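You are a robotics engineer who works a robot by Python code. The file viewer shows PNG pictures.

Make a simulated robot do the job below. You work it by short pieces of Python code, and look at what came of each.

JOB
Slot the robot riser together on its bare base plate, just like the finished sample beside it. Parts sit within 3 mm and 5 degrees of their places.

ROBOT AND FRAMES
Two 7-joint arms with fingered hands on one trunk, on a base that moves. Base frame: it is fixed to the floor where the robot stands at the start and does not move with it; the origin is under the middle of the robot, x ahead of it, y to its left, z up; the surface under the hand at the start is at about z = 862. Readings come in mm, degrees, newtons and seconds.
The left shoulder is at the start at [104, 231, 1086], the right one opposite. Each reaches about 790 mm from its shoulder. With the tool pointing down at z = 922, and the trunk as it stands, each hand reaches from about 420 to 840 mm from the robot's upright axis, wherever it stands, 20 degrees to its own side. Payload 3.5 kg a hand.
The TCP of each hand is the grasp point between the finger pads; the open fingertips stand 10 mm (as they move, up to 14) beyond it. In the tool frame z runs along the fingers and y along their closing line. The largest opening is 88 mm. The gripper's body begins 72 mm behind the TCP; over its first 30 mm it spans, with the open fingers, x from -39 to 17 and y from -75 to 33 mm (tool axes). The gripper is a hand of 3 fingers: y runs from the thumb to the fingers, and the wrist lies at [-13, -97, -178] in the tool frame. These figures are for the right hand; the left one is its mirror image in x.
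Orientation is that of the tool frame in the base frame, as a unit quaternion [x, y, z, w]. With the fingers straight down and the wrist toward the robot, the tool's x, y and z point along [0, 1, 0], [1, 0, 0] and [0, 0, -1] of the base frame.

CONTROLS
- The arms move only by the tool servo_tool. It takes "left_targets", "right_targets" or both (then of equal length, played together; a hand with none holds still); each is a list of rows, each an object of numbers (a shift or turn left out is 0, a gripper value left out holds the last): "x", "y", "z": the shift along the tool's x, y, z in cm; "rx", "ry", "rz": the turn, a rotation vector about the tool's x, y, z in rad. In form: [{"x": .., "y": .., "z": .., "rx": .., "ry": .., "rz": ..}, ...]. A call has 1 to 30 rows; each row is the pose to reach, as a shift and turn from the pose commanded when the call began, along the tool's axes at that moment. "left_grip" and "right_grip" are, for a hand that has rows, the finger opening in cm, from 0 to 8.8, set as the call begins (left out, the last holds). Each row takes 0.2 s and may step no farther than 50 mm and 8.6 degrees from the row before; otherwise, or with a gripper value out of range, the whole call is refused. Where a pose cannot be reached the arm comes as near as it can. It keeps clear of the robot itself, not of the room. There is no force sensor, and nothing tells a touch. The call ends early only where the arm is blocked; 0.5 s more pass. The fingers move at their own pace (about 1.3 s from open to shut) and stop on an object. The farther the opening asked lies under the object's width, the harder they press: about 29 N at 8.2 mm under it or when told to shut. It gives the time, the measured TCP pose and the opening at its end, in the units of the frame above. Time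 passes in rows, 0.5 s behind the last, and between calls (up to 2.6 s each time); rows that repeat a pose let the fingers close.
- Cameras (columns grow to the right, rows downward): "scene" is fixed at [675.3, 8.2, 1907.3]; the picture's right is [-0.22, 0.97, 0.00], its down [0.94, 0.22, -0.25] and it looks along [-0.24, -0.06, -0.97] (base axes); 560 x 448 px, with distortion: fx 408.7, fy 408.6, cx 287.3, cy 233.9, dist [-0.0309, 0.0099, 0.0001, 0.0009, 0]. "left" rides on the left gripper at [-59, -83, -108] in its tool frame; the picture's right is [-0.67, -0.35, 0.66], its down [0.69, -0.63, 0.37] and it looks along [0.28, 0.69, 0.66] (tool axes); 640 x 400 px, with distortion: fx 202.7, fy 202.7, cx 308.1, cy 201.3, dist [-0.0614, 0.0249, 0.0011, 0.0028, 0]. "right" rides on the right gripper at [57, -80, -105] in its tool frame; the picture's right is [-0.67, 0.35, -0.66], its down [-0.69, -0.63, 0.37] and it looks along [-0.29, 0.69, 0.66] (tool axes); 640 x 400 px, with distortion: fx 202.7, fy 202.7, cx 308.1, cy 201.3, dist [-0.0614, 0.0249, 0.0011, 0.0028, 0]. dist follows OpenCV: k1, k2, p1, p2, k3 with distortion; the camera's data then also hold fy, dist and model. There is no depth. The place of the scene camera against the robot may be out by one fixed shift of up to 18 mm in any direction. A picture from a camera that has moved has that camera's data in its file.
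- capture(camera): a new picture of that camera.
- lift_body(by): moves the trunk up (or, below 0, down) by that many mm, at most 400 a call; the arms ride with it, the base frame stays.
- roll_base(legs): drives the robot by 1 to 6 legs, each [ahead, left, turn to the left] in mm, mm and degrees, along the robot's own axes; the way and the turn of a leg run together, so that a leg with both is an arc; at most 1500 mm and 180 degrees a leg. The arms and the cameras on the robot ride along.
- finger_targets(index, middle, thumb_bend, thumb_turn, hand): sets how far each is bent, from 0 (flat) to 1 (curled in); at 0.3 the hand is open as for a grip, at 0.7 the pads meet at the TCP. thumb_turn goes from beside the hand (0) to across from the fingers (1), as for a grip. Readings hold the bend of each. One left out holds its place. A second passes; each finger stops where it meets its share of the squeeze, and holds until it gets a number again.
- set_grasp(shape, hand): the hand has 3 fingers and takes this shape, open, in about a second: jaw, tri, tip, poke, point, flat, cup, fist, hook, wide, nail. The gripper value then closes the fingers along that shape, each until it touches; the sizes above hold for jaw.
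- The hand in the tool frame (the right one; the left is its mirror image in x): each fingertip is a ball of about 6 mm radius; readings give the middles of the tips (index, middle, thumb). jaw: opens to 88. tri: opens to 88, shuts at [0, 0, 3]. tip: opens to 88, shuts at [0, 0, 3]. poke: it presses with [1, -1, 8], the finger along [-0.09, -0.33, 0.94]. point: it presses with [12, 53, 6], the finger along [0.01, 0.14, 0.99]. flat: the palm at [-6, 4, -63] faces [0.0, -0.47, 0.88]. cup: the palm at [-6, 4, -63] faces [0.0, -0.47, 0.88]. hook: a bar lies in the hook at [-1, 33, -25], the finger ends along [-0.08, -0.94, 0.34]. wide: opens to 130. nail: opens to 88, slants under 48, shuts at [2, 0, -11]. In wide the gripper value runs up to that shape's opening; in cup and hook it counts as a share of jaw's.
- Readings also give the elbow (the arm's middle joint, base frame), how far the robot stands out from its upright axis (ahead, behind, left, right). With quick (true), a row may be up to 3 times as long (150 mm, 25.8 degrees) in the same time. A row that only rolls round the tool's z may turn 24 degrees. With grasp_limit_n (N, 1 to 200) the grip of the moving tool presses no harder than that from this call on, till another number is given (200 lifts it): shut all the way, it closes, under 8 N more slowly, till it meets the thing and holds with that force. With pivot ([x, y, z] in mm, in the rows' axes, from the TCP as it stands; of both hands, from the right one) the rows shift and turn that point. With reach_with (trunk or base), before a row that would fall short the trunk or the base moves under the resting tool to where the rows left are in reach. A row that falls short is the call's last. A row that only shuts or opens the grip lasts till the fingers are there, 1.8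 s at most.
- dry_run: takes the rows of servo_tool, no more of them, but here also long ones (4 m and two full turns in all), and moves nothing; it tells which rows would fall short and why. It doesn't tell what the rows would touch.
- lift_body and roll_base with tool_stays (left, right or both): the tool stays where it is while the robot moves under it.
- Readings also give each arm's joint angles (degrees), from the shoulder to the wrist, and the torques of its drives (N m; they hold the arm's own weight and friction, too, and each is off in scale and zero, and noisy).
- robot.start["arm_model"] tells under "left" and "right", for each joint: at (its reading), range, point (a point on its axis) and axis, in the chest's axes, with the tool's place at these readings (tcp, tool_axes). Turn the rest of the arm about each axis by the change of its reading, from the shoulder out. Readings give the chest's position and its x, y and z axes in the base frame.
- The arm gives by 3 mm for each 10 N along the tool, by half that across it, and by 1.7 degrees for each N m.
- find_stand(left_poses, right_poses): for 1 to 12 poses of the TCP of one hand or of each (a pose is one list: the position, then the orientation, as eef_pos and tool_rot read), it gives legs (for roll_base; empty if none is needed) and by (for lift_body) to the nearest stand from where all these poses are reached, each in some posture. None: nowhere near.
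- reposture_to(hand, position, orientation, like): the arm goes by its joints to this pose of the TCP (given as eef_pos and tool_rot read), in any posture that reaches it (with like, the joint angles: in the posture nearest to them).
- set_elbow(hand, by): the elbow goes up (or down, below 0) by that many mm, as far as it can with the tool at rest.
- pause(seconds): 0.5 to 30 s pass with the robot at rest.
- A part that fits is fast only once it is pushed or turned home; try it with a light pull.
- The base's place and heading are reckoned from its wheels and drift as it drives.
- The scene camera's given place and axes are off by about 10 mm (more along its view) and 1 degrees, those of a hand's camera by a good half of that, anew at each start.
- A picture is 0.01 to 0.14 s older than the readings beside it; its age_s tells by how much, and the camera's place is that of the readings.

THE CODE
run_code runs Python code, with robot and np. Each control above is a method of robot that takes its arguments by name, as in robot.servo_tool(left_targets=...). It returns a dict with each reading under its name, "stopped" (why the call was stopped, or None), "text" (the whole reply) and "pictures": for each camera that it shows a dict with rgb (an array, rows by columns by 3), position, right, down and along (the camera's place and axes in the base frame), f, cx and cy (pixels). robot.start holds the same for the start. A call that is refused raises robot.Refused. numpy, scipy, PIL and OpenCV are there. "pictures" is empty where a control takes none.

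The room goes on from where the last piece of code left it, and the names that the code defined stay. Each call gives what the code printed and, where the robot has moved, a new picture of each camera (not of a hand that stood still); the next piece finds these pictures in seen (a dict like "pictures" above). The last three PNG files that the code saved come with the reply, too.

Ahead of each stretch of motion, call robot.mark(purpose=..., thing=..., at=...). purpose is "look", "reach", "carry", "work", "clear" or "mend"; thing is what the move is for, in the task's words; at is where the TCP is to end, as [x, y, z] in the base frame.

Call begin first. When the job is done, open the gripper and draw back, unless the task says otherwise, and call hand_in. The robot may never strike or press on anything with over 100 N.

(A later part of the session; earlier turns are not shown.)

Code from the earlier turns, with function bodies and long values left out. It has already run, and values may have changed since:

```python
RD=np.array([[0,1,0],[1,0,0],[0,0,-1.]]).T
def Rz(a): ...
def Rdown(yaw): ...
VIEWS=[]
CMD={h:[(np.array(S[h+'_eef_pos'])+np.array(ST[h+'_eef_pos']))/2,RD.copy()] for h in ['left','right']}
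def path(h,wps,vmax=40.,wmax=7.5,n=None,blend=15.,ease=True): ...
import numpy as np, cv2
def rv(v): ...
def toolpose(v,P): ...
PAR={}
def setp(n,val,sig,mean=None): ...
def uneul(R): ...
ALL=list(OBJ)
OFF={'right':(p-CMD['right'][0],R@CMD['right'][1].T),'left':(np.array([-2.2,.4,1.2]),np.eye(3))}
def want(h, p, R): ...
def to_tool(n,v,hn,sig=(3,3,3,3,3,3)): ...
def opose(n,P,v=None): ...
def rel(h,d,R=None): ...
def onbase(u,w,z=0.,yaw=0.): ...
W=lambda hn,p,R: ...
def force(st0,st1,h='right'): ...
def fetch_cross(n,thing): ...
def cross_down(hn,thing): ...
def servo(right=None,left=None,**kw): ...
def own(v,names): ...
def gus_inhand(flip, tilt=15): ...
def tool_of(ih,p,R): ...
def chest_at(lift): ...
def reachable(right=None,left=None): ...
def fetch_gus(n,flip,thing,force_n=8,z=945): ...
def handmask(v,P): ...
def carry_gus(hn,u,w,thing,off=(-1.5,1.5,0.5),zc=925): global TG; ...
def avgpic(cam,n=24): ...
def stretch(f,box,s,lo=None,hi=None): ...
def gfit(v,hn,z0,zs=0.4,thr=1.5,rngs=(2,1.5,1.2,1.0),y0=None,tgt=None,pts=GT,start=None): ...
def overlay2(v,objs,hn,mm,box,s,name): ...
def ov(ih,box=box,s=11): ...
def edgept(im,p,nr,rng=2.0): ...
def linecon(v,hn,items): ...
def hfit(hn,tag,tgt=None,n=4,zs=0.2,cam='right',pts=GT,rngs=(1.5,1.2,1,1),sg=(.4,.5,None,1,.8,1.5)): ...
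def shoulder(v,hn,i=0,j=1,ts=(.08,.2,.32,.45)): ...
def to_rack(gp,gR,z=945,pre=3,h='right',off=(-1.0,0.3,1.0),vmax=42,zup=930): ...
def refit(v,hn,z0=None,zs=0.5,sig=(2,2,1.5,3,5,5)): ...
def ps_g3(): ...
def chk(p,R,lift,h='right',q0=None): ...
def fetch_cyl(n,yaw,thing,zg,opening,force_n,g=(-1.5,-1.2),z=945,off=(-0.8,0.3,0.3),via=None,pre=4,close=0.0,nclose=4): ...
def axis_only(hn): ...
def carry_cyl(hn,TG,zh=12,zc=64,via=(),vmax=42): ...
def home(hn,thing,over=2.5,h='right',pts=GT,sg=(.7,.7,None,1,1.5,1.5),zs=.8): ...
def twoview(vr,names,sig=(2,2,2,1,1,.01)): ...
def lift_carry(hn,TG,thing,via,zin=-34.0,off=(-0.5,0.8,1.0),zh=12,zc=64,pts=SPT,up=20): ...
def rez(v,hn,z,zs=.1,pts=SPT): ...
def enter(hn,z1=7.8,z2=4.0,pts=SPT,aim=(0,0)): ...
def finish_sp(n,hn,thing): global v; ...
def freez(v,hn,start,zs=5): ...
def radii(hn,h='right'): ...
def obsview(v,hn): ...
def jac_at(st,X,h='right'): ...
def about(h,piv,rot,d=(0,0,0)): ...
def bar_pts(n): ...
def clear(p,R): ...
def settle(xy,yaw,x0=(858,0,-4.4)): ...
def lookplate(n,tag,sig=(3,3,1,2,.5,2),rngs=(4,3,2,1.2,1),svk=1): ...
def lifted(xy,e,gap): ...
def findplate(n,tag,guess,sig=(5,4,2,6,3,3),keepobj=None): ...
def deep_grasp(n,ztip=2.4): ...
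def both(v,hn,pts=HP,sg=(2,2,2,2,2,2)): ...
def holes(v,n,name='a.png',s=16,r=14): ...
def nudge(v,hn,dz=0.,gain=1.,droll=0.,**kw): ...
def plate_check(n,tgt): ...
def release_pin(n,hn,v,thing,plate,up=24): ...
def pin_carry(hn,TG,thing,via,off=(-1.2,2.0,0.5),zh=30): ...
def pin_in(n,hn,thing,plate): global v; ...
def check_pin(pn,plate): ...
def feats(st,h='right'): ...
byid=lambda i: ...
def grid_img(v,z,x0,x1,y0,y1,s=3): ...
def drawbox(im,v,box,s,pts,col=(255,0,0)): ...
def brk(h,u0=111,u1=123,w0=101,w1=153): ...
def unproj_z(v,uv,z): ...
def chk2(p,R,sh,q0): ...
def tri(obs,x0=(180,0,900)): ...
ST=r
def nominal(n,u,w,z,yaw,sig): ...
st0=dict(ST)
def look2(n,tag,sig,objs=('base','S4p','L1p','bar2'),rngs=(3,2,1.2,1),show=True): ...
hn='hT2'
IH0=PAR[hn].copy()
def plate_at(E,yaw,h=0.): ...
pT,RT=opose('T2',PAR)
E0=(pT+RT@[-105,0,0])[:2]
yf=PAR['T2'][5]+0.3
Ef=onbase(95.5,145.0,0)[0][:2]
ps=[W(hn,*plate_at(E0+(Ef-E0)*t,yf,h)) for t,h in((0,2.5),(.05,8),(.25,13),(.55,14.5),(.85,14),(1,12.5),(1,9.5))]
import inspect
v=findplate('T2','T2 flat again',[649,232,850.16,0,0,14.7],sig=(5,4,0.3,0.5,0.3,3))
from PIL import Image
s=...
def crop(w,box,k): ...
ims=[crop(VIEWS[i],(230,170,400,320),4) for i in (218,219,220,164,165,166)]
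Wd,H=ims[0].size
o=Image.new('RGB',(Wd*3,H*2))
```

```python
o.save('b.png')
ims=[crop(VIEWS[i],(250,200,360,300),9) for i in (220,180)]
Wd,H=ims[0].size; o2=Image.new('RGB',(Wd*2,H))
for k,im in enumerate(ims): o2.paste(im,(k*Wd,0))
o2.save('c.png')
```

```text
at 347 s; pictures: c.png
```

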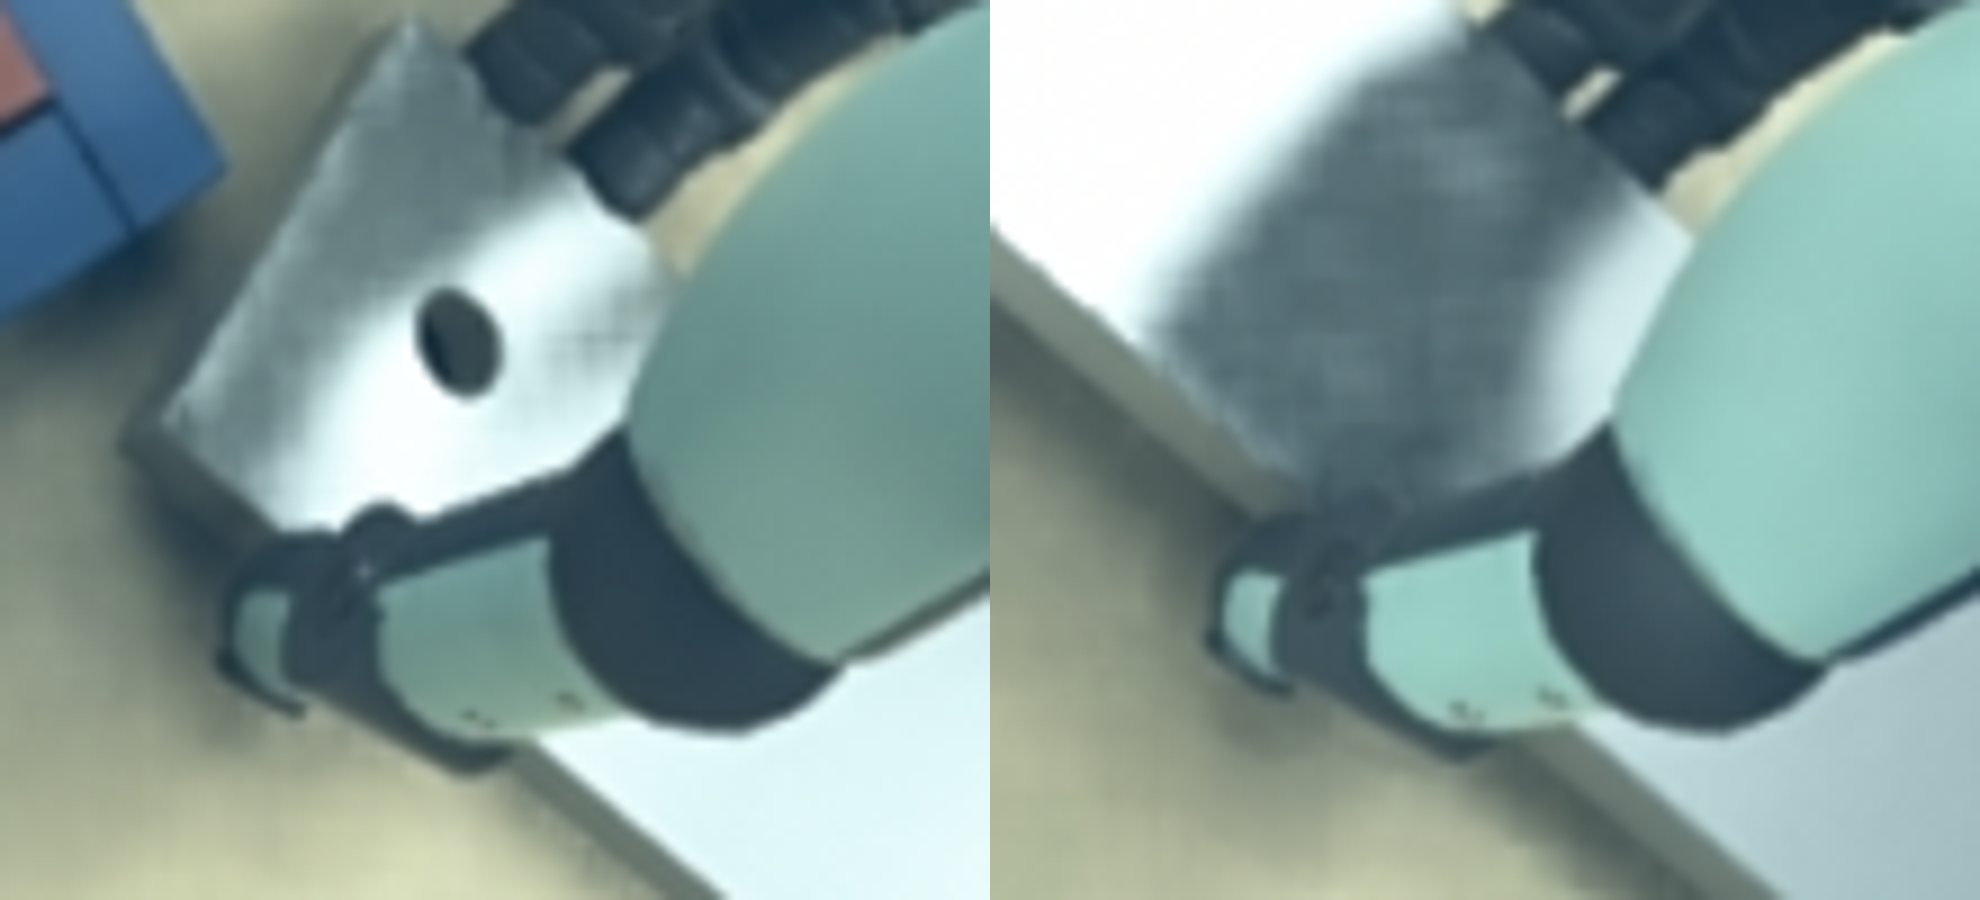

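```python
PAR['T2']=np.array([649.44,230.71,850.16,0,0,15.78])
print(RD, Rdown(105.78)-Rz(105.78)@RD if callable(Rdown) else None)
TIPS=np.array([[5.3,27,3.1],[-9.4,27.5,3.2],[-0.5,-29.8,2.9]])
pT,RT=opose('T2',PAR)
for r in (-0.8,0.8):
    F=RT@Rz(90)@rv([r,0,0]); R=F@RD; p=pT+RT@[-85,0,10.15]+F@[1.0,1.0,0]
    print(r,p,[(RT.T@(p+R@t-pT)).round(1).tolist() for t in TIPS])
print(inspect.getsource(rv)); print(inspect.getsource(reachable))
```

```text
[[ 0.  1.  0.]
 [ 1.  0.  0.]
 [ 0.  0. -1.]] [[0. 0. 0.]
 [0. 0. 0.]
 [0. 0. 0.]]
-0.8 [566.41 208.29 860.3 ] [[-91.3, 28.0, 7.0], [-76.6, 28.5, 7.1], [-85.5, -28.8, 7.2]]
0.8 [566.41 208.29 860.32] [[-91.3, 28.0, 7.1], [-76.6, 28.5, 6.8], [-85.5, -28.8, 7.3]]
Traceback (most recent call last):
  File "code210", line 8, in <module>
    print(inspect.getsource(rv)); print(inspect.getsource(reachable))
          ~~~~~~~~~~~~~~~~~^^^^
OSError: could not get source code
at 347 s; pictures: none, as the robot has not moved
```

```python
F=RT@Rz(90)@rv([0,0.8,0]); R=F@RD; p=pT+RT@[-85,0,10.1]+F@[1.0,1.0,0]
print(p,[(RT.T@(p+R@t-pT)).round(1).tolist() for t in TIPS])
GP=(p,R); g=want('right',p,R)
hov=(g[0]+[0,0,12.5],g[1])
ps=path('right',[(CMD['right'][0]+[6,1,4],CMD['right'][1]),hov],n=5,blend=4)+[(g[0]+[0,0,z],g[1]) for z in (6,0.5,-2.0)]
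print(reachable(ps)); 
robot.mark(purpose='mend',thing='second top plate',at=p.tolist())
servo(right=ps[:6],right_grip=5.8); st0=dict(ST); print(ST['right_opening'],ST['right_fingertips'])
v=look2('T2','above T2 end',[.5,.5,.1,.1,.1,.3])
```

```text
[566.41 208.29 860.25] [[-91.3, 28.0, 6.6], [-76.6, 28.5, 6.5], [-85.5, -28.8, 7.6]]
True
right pos [564.5 207.6 866.3] yaw 106.0 err [ 0.4  -0.37 -0.09] [ 0.1  -0.01 -0.25] open 58.8 q [74.1, 35.2, -50.0, 72.3, 127.6, -95.1, -33.0]
58.8 [[5.3, 35.1, 3.9], [-8.8, 34.7, 2.8], [-0.2, -35.8, 3.7]]
view 223 right above T2 end mad 0.20 base:280/330(0.23) S4p:292/319(0.46) L1p:266/328(0.24) bar2:78/78(0.32) T2:555/584(0.14)
 plate [648.68 230.6  850.24  -0.02  -0.25  15.96] moved [-0.76 -0.11  0.08 -0.02 -0.25  0.18]
 tool [565.47 208.73 866.94] off [1.37 0.76 0.55] dv [ 0.91  1.19  0.48  0.12 -0.1   0.02]
 tips world z [np.float64(862.4), np.float64(863.5), np.float64(863.9)] in plate [[-91.3, 36.9, 12.6], [-77.2, 36.5, 13.6], [-85.7, -34.0, 14.0]]
at 349 s; pictures: scene, right, a.png
```

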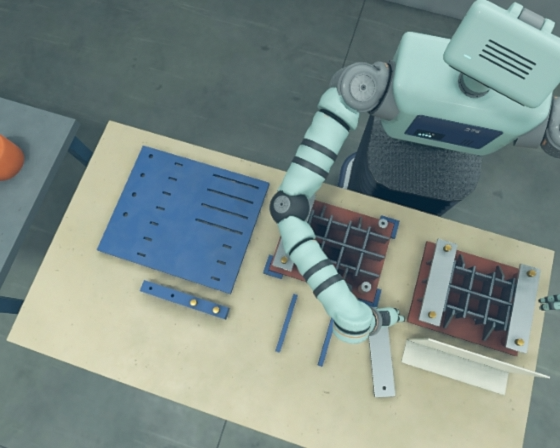

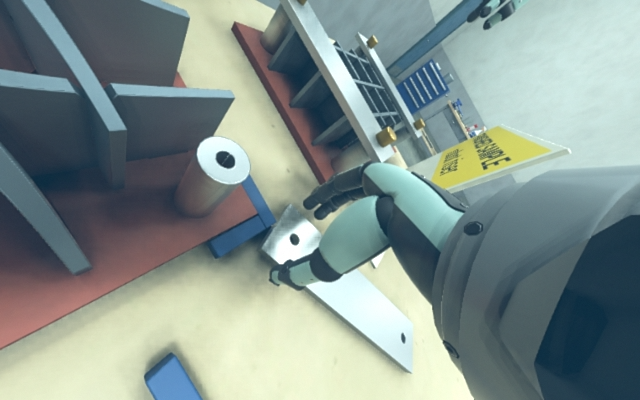

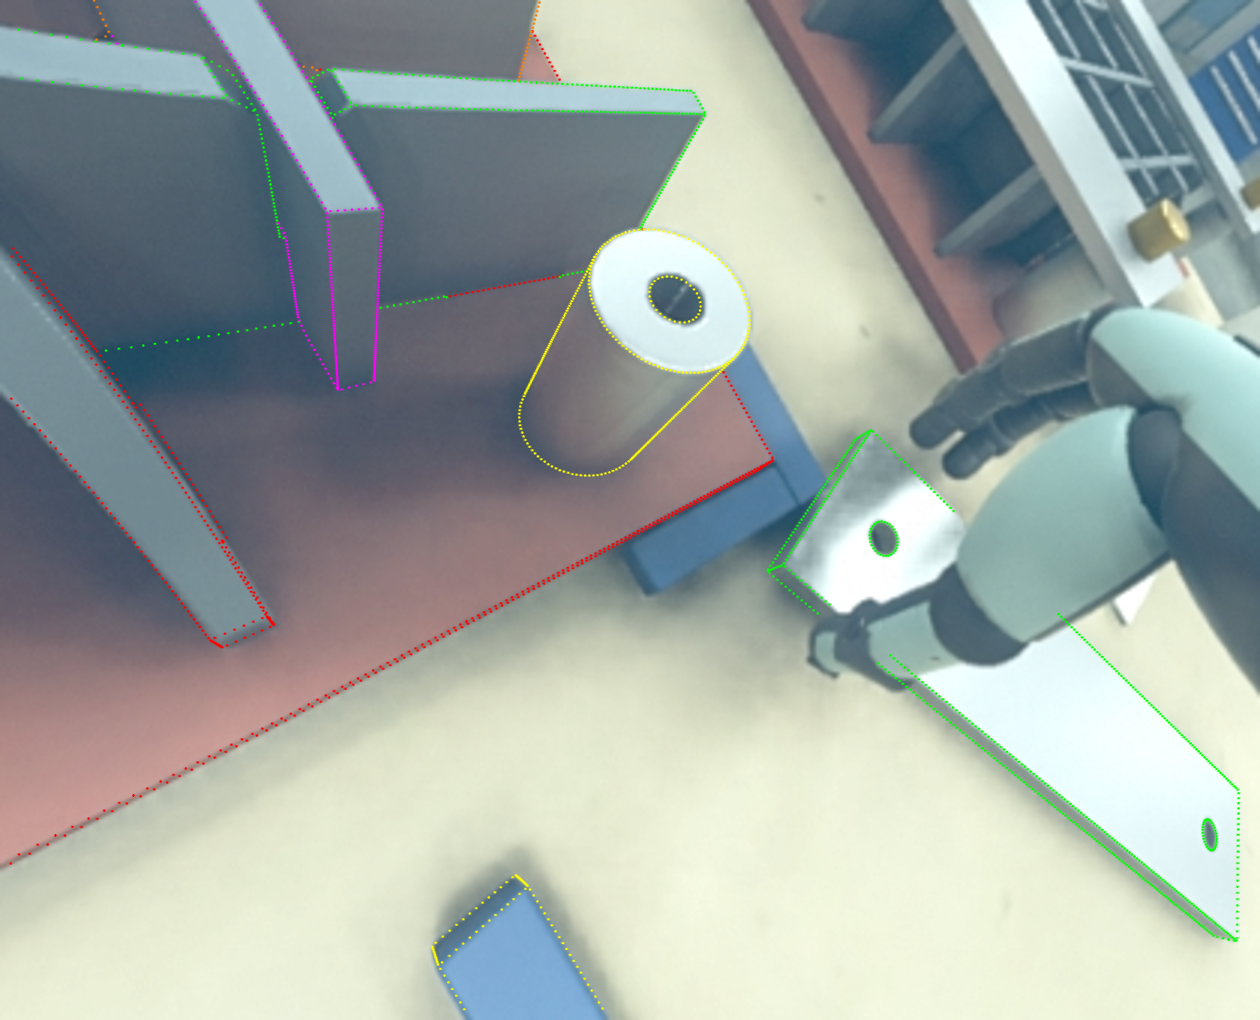

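```python
pT,RT=opose('T2',PAR); yaw=PAR['T2'][5]; RT=Rz(yaw); pT[2]=850.16
F=RT@Rz(90)@rv([0,0.8,0]); R=F@RD; p=pT+RT@[-85,0,10.1]+F@[1.0,1.0,0]; g=want('right',p,R)
robot.mark(purpose='mend',thing='second top plate',at=p.tolist())
servo(right=[(g[0]+[0,0,1],g[1]),(g[0]+[0,0,-2.3],g[1])]); print(force(st0,ST)[0],ST['right_fingertips'])
servo(right=[CMD['right']],right_grip=0,grasp_limit_n=20); print(force(st0,ST)[0],ST['right_opening'],ST['right_fingertips'])
v=look2('T2','pinched T2 b',[1.5,1.5,.1,.1,.1,1])
```

```text
right pos [564.3 205.2 860.6] yaw 106.0 err [-0.05 -1.95  3.21] [ 0.3   0.08 -0.18] open 58.6 q [73.2, 35.0, -49.7, 71.9, 127.2, -94.6, -34.0]
[ 0.12  0.62 -6.3 ] [[5.3, 35.1, 3.9], [-8.8, 34.7, 2.8], [-0.2, -35.8, 3.7]]
right pos [564.4 207.7 859.3] yaw 106.0 err [0.05 0.55 1.91] [ 0.64  0.13 -0.18] open 45.7 q [73.2, 35.0, -49.6, 71.8, 127.4, -94.6, -34.1]
[ 0.33 -2.2  -5.46] 45.7 [[5.2, 26.8, 3.5], [-9.2, 27.1, 4.0], [-0.6, -30.1, 3.4]]
view 224 right pinched T2 b mad 0.21 base:283/338(0.21) S4p:297/338(0.43) L1p:268/336(0.22) bar2:69/74(0.31) T2:563/583(0.15)
 plate [648.83 230.5  850.23  -0.    -0.36  15.98] moved [ 0.15 -0.1   0.07  0.02 -0.1   0.02]
 tool [564.57 208.47 860.58] off [0.22 1.32 3.19] dv [ 1.07  1.03  0.46  0.01 -0.17 -0.01]
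 tips world z [np.float64(856.9), np.float64(856.4), np.float64(857.4)] in plate [[-92.2, 28.8, 7.3], [-77.8, 29.1, 6.6], [-86.5, -28.1, 7.7]]
at 351 s; pictures: scene, right, a.png
```

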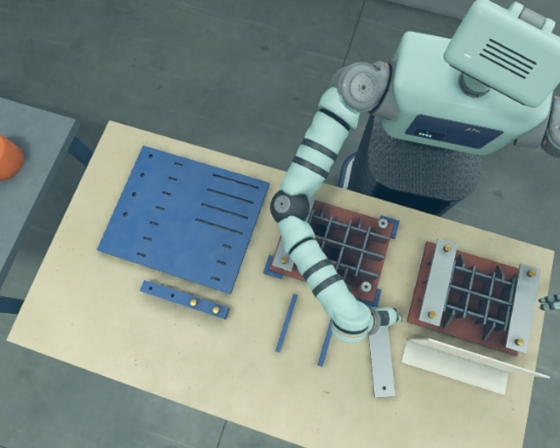

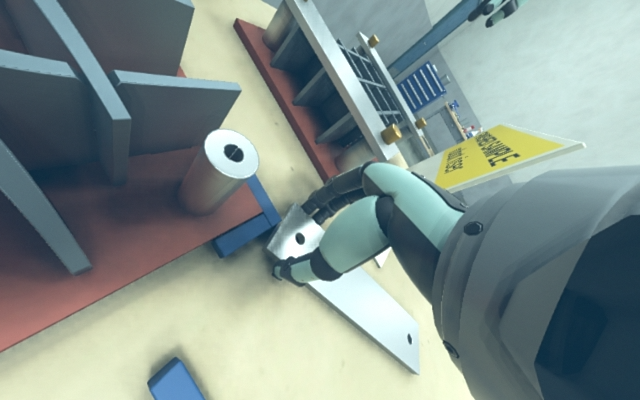

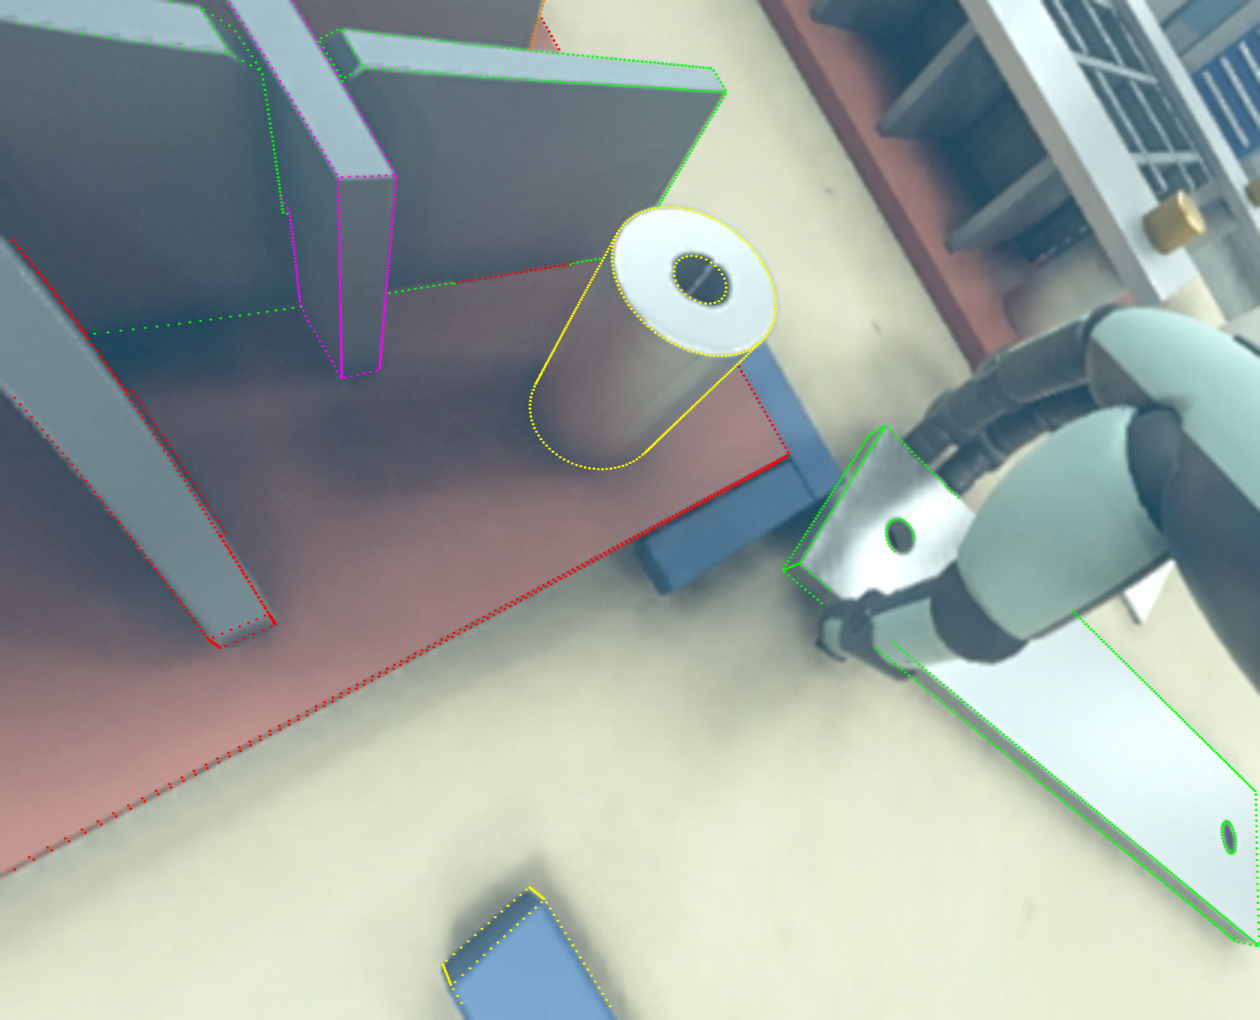

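```python
yaw=PAR['T2'][5]; ex=Rz(yaw)@[1,0,0]; c0=[CMD['right'][0].copy(),CMD['right'][1].copy()]
def endpose(h,d=0.,extra=0.):
    th=np.degrees(np.arcsin(h/210)); Q=Rz(yaw)@rv([0,th,0])@Rz(-yaw); piv=c0[0]+c0[1]@[0,0,3.]
    return (piv+Q@(c0[0]-piv)+[0,0,h*190/210+extra]-ex*d,Q@c0[1])
up=[endpose(0,0,2.8),endpose(2.5,-.3,3.8),endpose(7,-.6,4),endpose(12,-.6,4),endpose(15,0,4)]
robot.mark(purpose='mend',thing='second top plate',at=endpose(10.5,28,3)[0].tolist())
servo(right=up); print(force(st0,ST)[0],ST['right_opening'],ST['right_fingertips'])
if ST['right_opening']>38.5:
    servo(right=[endpose(15,4,4),endpose(15,12,4),endpose(15,21,4),endpose(14.5,28,4),endpose(12,29,3.7),endpose(10.5,29,3)]); print(force(st0,ST)[0],ST['right_opening'],ST['right_fingertips'])
    E=PAR['T2'][:2]-ex[:2]*(105+28); pp,RR=plate_at(E,yaw,10.5); PAR['T2']=np.r_[pp,uneul(RR)]
v=look2('T2','T2 end lifted',[3,3,3,3,2,2],rngs=(5,4,3,2,1.2,1))
```

```text
right pos [565.8 206.  876.8] yaw 106.1 err [ 1.24 -1.21  1.84] [ 0.39  0.17 -0.1 ] open 40.6 q [76.6, 34.3, -50.8, 67.9, 133.1, -99.7, -31.1]
[-1.19 -0.83  4.72] 40.6 [[4.5, 25.1, 4.2], [-9.7, 25.9, 3.0], [-0.6, -30.1, 3.4]]
right pos [536.7 201.4 874.4] yaw 106.1 err [0.09 2.19 4.51] [ 0.36  0.   -0.1 ] open 0.0 q [72.5, 38.9, -50.2, 79.6, 130.3, -95.9, -27.9]
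[ 0.04 -2.77 -7.77] 0.0 [[4.9, 3.3, 3.9], [-9.1, 2.8, 2.1], [0.7, -6.2, 2.7]]
view 225 right T2 end lifted mad 0.16 base:214/215(0.15) S4p:234/284(0.31) L1p:354/424(0.16) bar2:36/37(0.33) T2:275/566(0.06)
 plate [625.84 219.08 853.35  -6.69   1.35  18.7 ] moved [ 4.05 -3.67 -2.06 -6.69 -1.52  2.72]
 tool [537.07 201.14 874.74] off [0.46 1.93 4.85] dv [ 0.86  0.12  0.24  0.09 -0.12 -0.08]
 tips world z [np.float64(871.0), np.float64(872.2), np.float64(872.1)] in plate [[-95.2, 12.8, 17.1], [-81.2, 11.5, 18.4], [-91.4, 3.1, 17.1]]
at 354 s; pictures: scene, right, a.png
```

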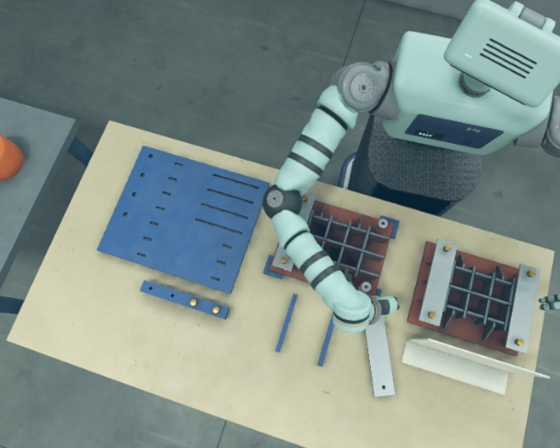

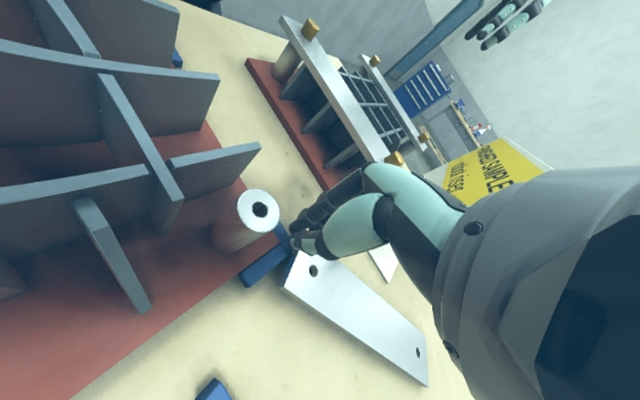

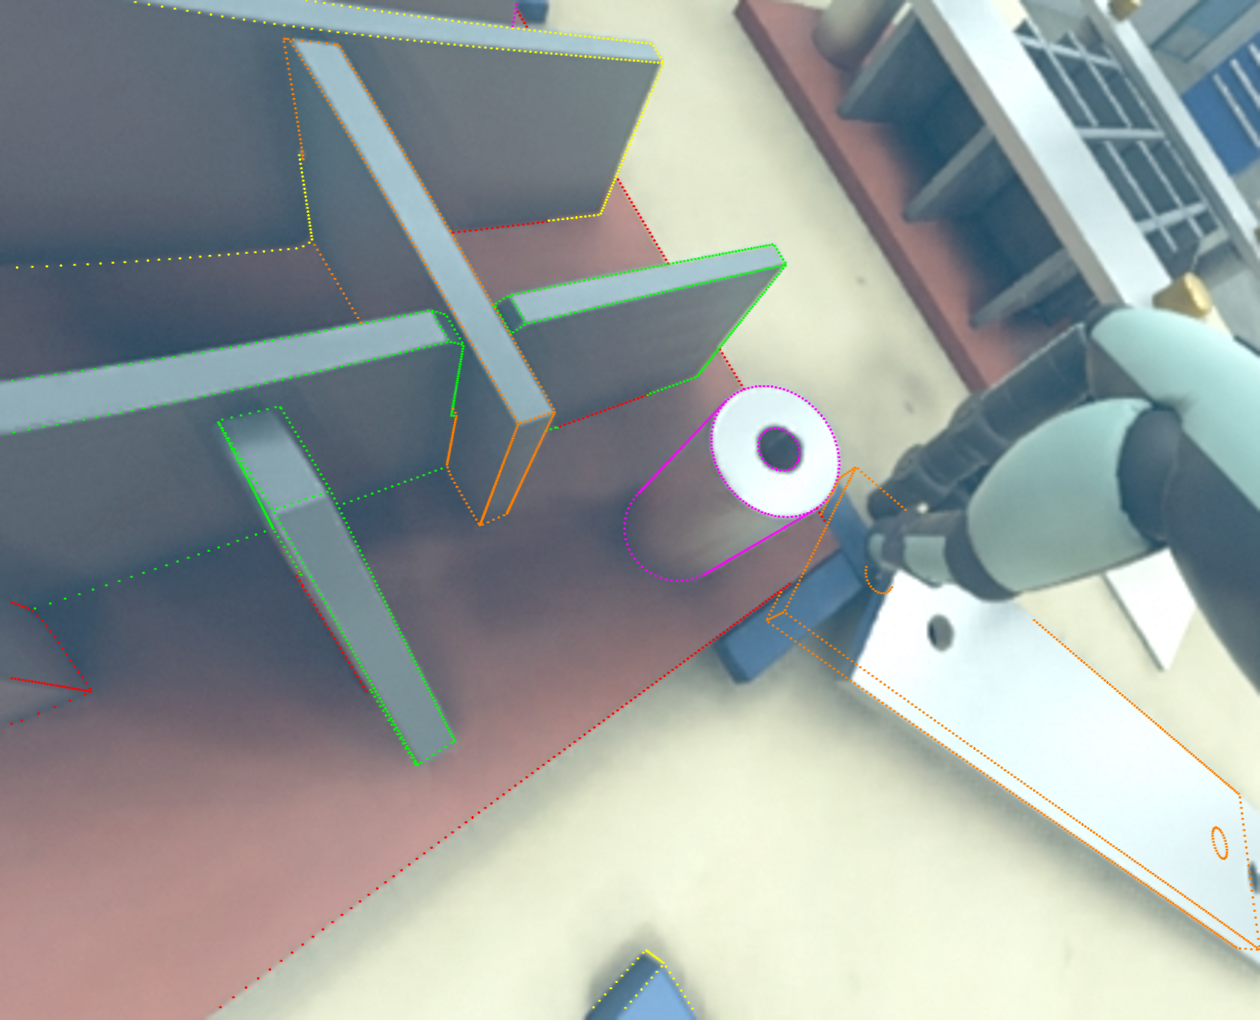

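```python
pp,RR=plate_at(np.array([541.,200.]),17.,6.2)
v=findplate('T2','T2 on bracket?',np.r_[pp,uneul(RR)],sig=(5,4,2,2,1.5,2))
pT,RT=opose('T2',PAR)
for c in ([-105,-25,0],[-105,25,0],[105,-25,0],[105,25,0]): print(c,(pT+RT@c).round(1))
for uw in ((122.5,152.5),(110,140)): print(uw,(RT.T@(onbase(*uw,0,0)[0]-pT)).round(1))
```

```text
coarse T2 [11.81 -3.42 -5.3   3.91 -1.46  1.23] score 0.533 (was 0.089)
view 226 right T2 on bracket? mad 0.23 base:237/239(0.18) bar2:37/37(0.27) L1p:355/423(0.16) L3p:50/56(0.23) C4p:387/475(0.32) C3p:41/53(0.69) L2p:268/281(0.28) G3p:197/285(0.53) S4p:238/284(0.29) T2:507/532(0.12)
 plate [648.93 224.81 853.55   0.23   1.63  18.62] moved [23.09  5.74  0.2   6.93  0.28 -0.08] clear (np.float64(0.37), None)
 tool [537.08 201.25 874.63] off [0.46 2.04 4.74] dv [ 0.86  0.23  0.14  0.07 -0.23 -0.11]
 tips world z [np.float64(870.9), np.float64(872.1), np.float64(872.0)] in plate [[-118.9, 17.0, 13.9], [-104.9, 15.8, 15.5], [-115.1, 7.3, 15.2]]
[-105, -25, 0] [557.5 167.6 856.4]
[-105, 25, 0] [541.5 215.  856.6]
[105, -25, 0] [756.4 234.7 850.5]
[105, 25, 0] [740.4 282.  850.7]
(122.5, 152.5) [-104.8   11.2    3.4]
(110, 140) [-121.2    4.6    3. ]
at 354 s; pictures: a.png
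```

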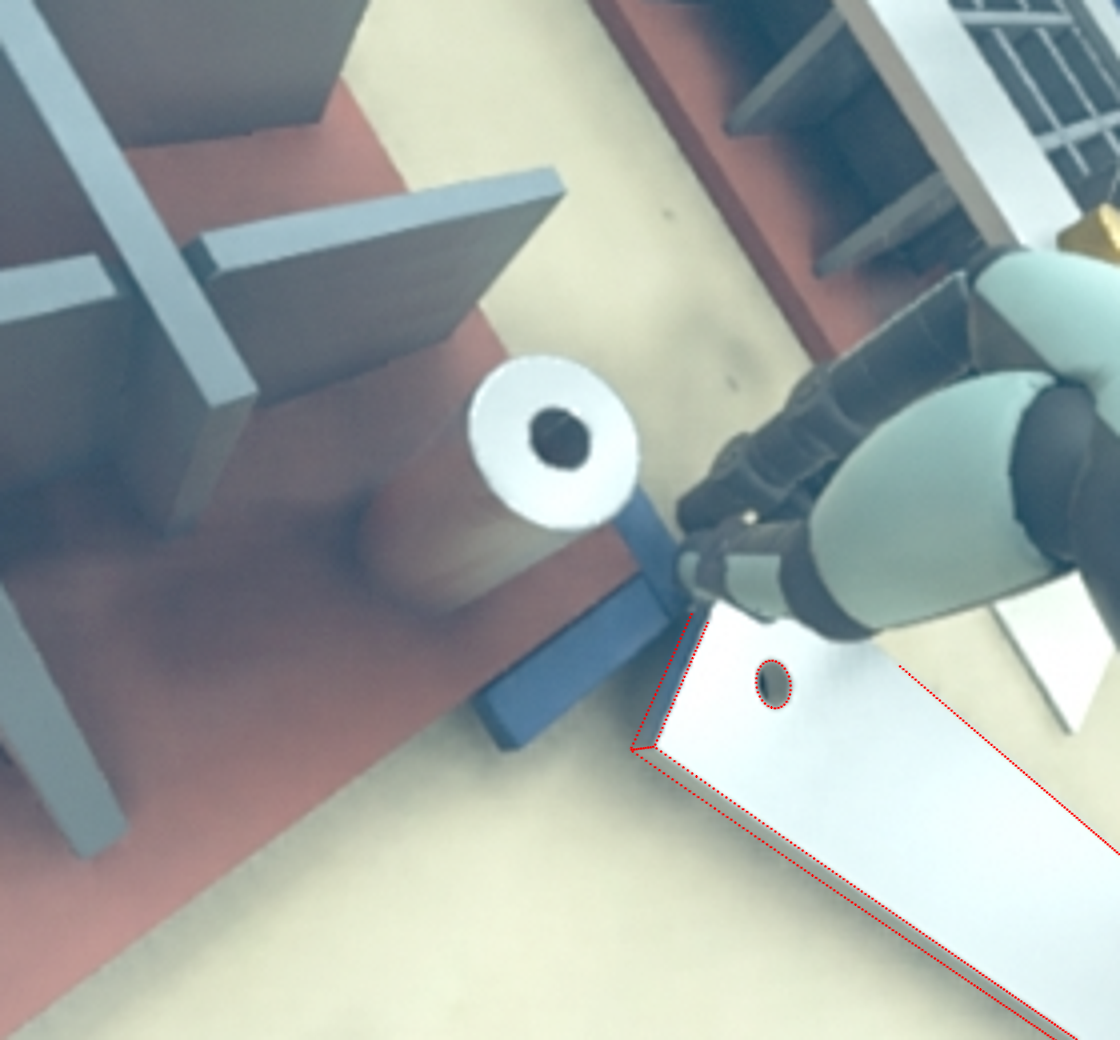

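```python
pT,RT=opose('T2',PAR)
F=RT@Rz(90)@rv([0,0.3,0]); R=F@RD; p=pT+RT@[-81,0,2.4+3.2]+F@[1.0,1.0,0]
OFF['right']=(np.array([1.3,0.6,0.5]),OFF['right'][1]); g=want('right',p,R); print(p,g[0])
robot.mark(purpose='mend',thing='second top plate',at=p.tolist())
c=CMD['right']; top=877.5
ps=[rel('right',[0,0.5,4.5]),rel('right',[0,0.5,8])]
servo(right=ps); st0=dict(ST)
hov=(np.r_[g[0][:2],875.5],g[1])
ps=path('right',[hov],n=5)+[(g[0]+[0,0,7],g[1])]
print(reachable(ps)); servo(right=ps,right_grip=5.8); st0=dict(ST); print(ST['right_opening'],ST['right_fingertips'])
v=look2('T2','above T2 end 2',[1,1,1,.5,.5,.5])
pT,RT=opose('T2',PAR)
for uw in ((122.5,152.5),(110,140)): print(uw,(RT.T@(onbase(*uw,0,0)[0]-pT)).round(1))
```

```text
[571.09 199.61 861.47] [569.79 199.01 860.97]
right pos [536.6 199.6 878.4] yaw 106.1 err [-0.01 -0.11  0.51] [ 0.25 -0.01 -0.09] open 0.0 q [73.1, 39.2, -50.3, 80.1, 130.8, -96.2, -26.9]
True
right pos [570.  198.2 869.4] yaw 108.9 err [ 0.21 -0.81  1.43] [0.03 0.15 0.06] open 55.3 q [75.4, 34.1, -49.6, 66.8, 132.4, -100.3, -35.9]
55.3 [[4.7, 35.3, 2.6], [-8.8, 35.1, 3.9], [0.0, -35.9, 1.9]]
view 227 right above T2 end 2 mad 0.16 base:331/336(0.13) S4p:256/276(0.25) L1p:251/313(0.19) bar2:112/147(0.16) T2:548/594(0.13)
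 plate [648.   224.55 854.03  -0.26   1.98  18.76] moved [-0.92 -0.26  0.47 -0.49  0.36  0.13]
 tool [570.99 199.8  868.53] off [1.2  0.79 0.55] dv [ 1.09  1.34 -0.17 -0.05 -0.2  -0.1 ]
 tips world z [np.float64(865.8), np.float64(864.1), np.float64(866.9)] in plate [[-86.0, 36.6, 9.0], [-72.5, 36.3, 7.7], [-81.3, -34.6, 9.9]]
(122.5, 152.5) [-103.8   11.3    2.4]
(110, 140) [-120.2    4.8    1.8]
at 357 s; pictures: scene, right, a.png
```

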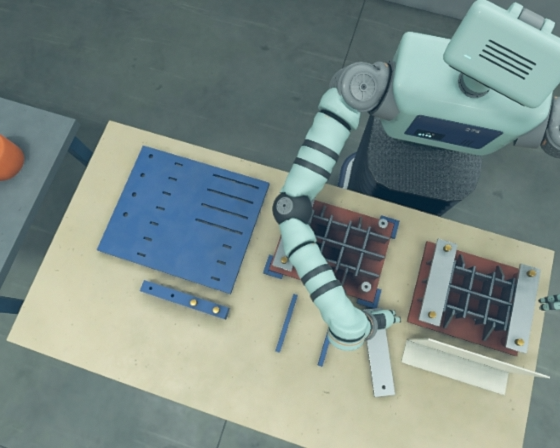

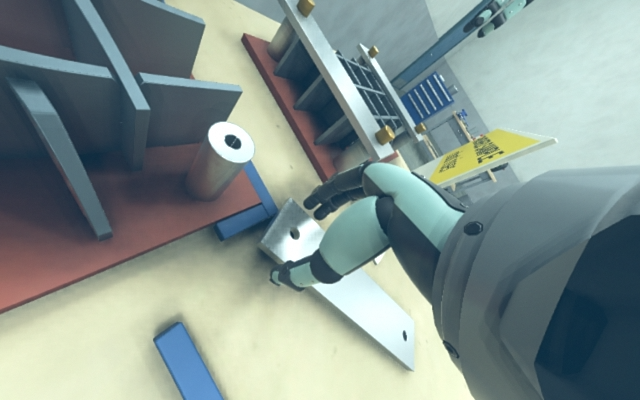

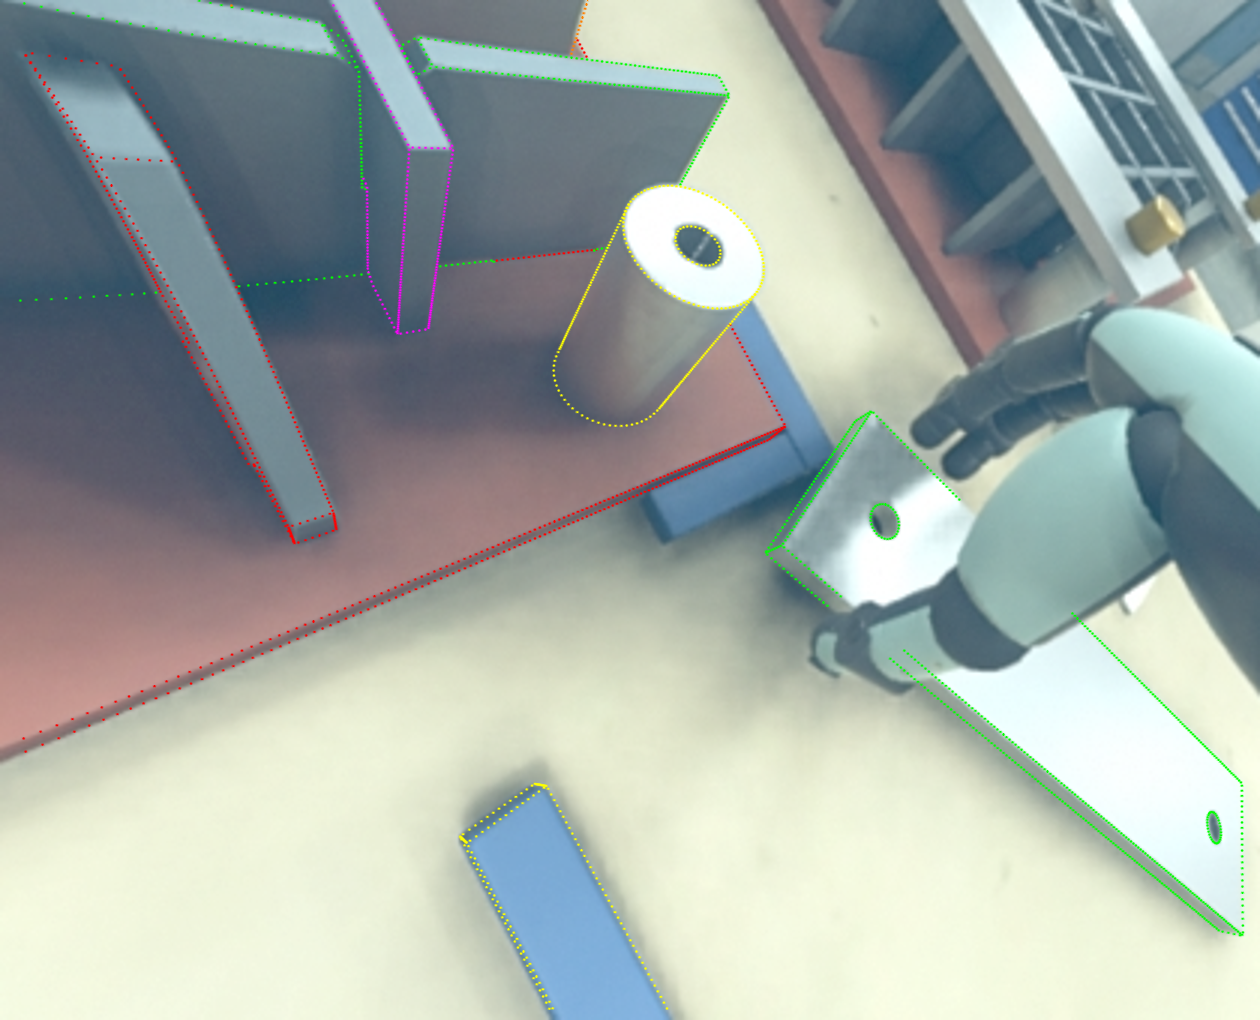

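```python
robot.mark(purpose='mend',thing='second top plate',at=p.tolist())
servo(right=[(g[0]+[0,0,2.5],g[1]),(g[0]+[0,0,-0.2],g[1])]); print(force(st0,ST)[0],ST['right_fingertips'])
servo(right=[CMD['right']],right_grip=0,grasp_limit_n=20); print(force(st0,ST)[0],ST['right_opening'],ST['right_fingertips'])
v=look2('T2','pinched T2 c',[1.5,1.5,1,1,.5,1])
pT,RT=opose('T2',PAR)
for uw in ((122.5,152.5),(110,140)): print(uw,(RT.T@(onbase(*uw,0,0)[0]-pT)).round(1))
```

```text
right pos [570.8 199.8 860.6] yaw 108.9 err [ 1.01  0.79 -0.17] [ 0.06 -0.08  0.06] open 55.5 q [74.8, 33.6, -49.6, 66.3, 131.6, -99.9, -36.8]
[-0.1  -0.49 -0.82] [[4.7, 35.3, 2.6], [-9.6, 34.4, 3.4], [0.0, -35.9, 1.9]]
right pos [571.  199.3 860.4] yaw 108.9 err [ 1.21  0.29 -0.37] [ 0.06 -0.08  0.06] open 44.0 q [74.8, 33.6, -49.6, 66.2, 131.6, -99.9, -36.8]
[-0.15  0.38 -0.22] 44.0 [[5.0, 27.1, 3.2], [-8.9, 28.3, 2.9], [0.6, -30.5, 2.0]]
view 228 right pinched T2 c mad 0.16 base:338/344(0.11) S4p:265/304(0.27) L1p:261/313(0.20) bar2:105/146(0.19) T2:560/607(0.15)
 plate [647.99 224.34 854.32  -0.4    1.96  18.75] moved [-0.01 -0.21  0.29 -0.15 -0.02 -0.01]
 tool [571.15 199.53 860.9 ] off [1.36 0.53 0.13] dv [ 1.21  0.74  1.2  -0.05 -0.11 -0.03]
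 tips world z [np.float64(857.7), np.float64(857.5), np.float64(859.1)] in plate [[-86.0, 28.3, 0.6], [-72.1, 29.5, 0.9], [-81.4, -29.3, 1.8]]
(122.5, 152.5) [-103.7   11.5    2.2]
(110, 140) [-120.2    5.     1.6]
at 359 s; pictures: scene, right, a.png
```

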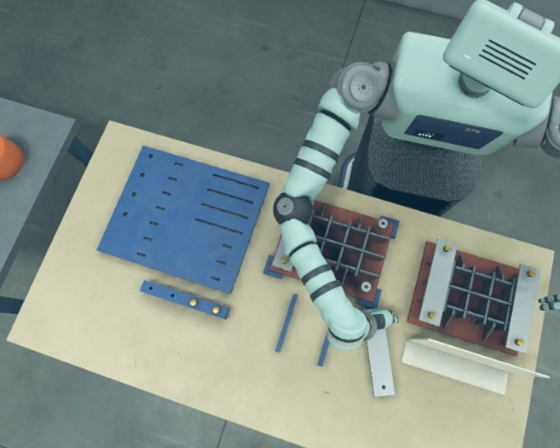

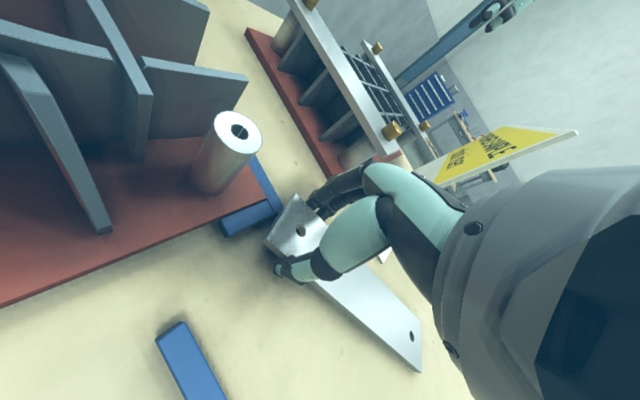

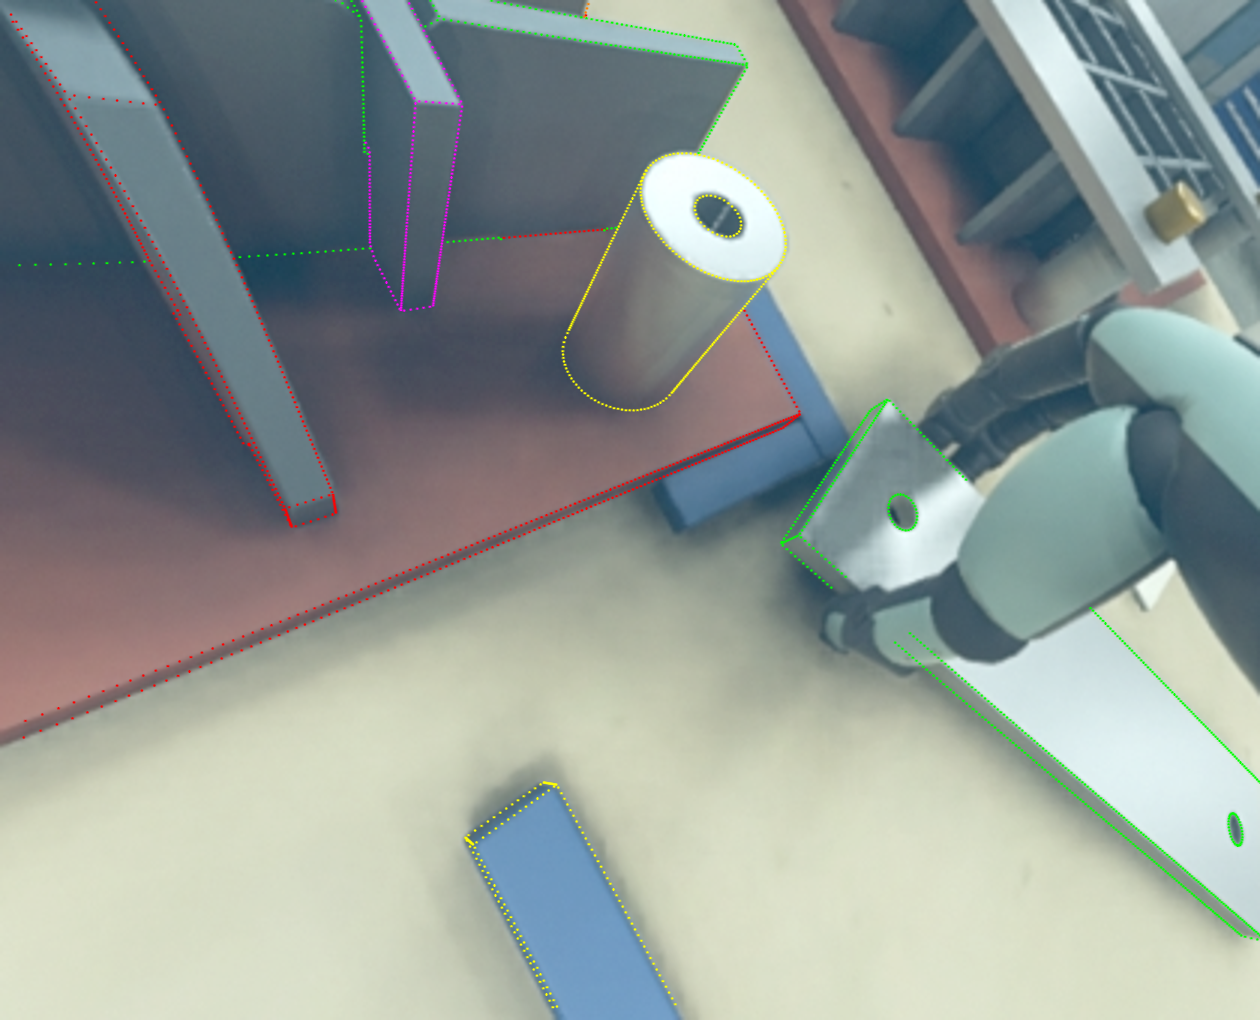

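```python
pT,RT=opose('T2',PAR); E0=(pT+RT@[-105,0,0])[:2]; y0=PAR['T2'][5]; P0,R0=plate_at(E0,y0,6.3); far=(pT+RT@[105,0,0])[:2]
c0=[CMD['right'][0].copy(),CMD['right'][1].copy()]
Ef=onbase(99.5,137,0,0)[0][:2]
def hp(s,h,extra):
    E=E0+s*(Ef-E0); yw=np.degrees(np.arctan2(*(far-E)[::-1])); P,Rp=plate_at(E,yw,h); Q=Rp@R0.T
    return (P+Q@(c0[0]-P0)+[0,0,extra],Q@c0[1])
ps=[hp(0,8,.7),hp(.03,12,1),hp(.15,15,1),hp(.42,15.5,1),hp(.72,15.5,1),hp(.95,15,1),hp(1.02,12.5,.8),hp(1.02,10.5,.2)]
print(E0,Ef,reachable(ps))
robot.mark(purpose='mend',thing='second top plate',at=ps[-1][0].tolist())
servo(right=ps); print(force(st0,ST)[0],ST['right_opening'],ST['right_fingertips'])
pp,RR=plate_at(Ef,np.degrees(np.arctan2(*(far-Ef)[::-1])),10.5); PAR['T2']=np.r_[pp,uneul(RR)]
v=look2('T2','T2 end on corner',[2,2,2,2,1,1.5],rngs=(5,4,3,2,1.2,1))
pT,RT=opose('T2',PAR)
for uw in ((122.5,152.5),(110,140)): print(uw,(RT.T@(onbase(*uw,0,0)[0]-pT)).round(1))
```

```text
[548.62 190.63] [522.01 188.4 ] True
right pos [544.2 195.1 863.1] yaw 107.0 err [ 1.24 -1.06 -1.62] [ 0.22 -0.17 -0.21] open 40.2 q [71.9, 37.9, -49.7, 76.9, 130.6, -97.0, -30.6]
[-0.92 -0.72  3.28] 40.2 [[5.0, 27.1, 3.2], [-8.9, 28.3, 2.9], [-0.1, -28.8, 2.2]]
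view 229 right T2 end on corner mad 0.19 base:204/207(0.17) S4p:252/311(0.38) L1p:365/426(0.19) bar2:69/75(0.40) T2:556/605(0.15)
 plate [621.75 219.86 856.32  -0.07   2.65  17.14] moved [-0.45  0.5   0.91 -0.07 -0.22 -0.04]
 tool [544.04 196.63 864.64] off [ 1.09  0.47 -0.08] dv [ 0.98  1.35  0.94  0.25 -0.19 -0.17]
 tips world z [np.float64(861.7), np.float64(861.3), np.float64(862.5)] in plate [[-86.3, 27.8, 1.4], [-72.4, 29.0, 1.7], [-81.4, -28.1, 2.3]]
(122.5, 152.5) [-77.6   5.2   0.1]
(110, 140) [-93.8  -1.8  -0.7]
at 361 s; pictures: scene, right, a.png
```

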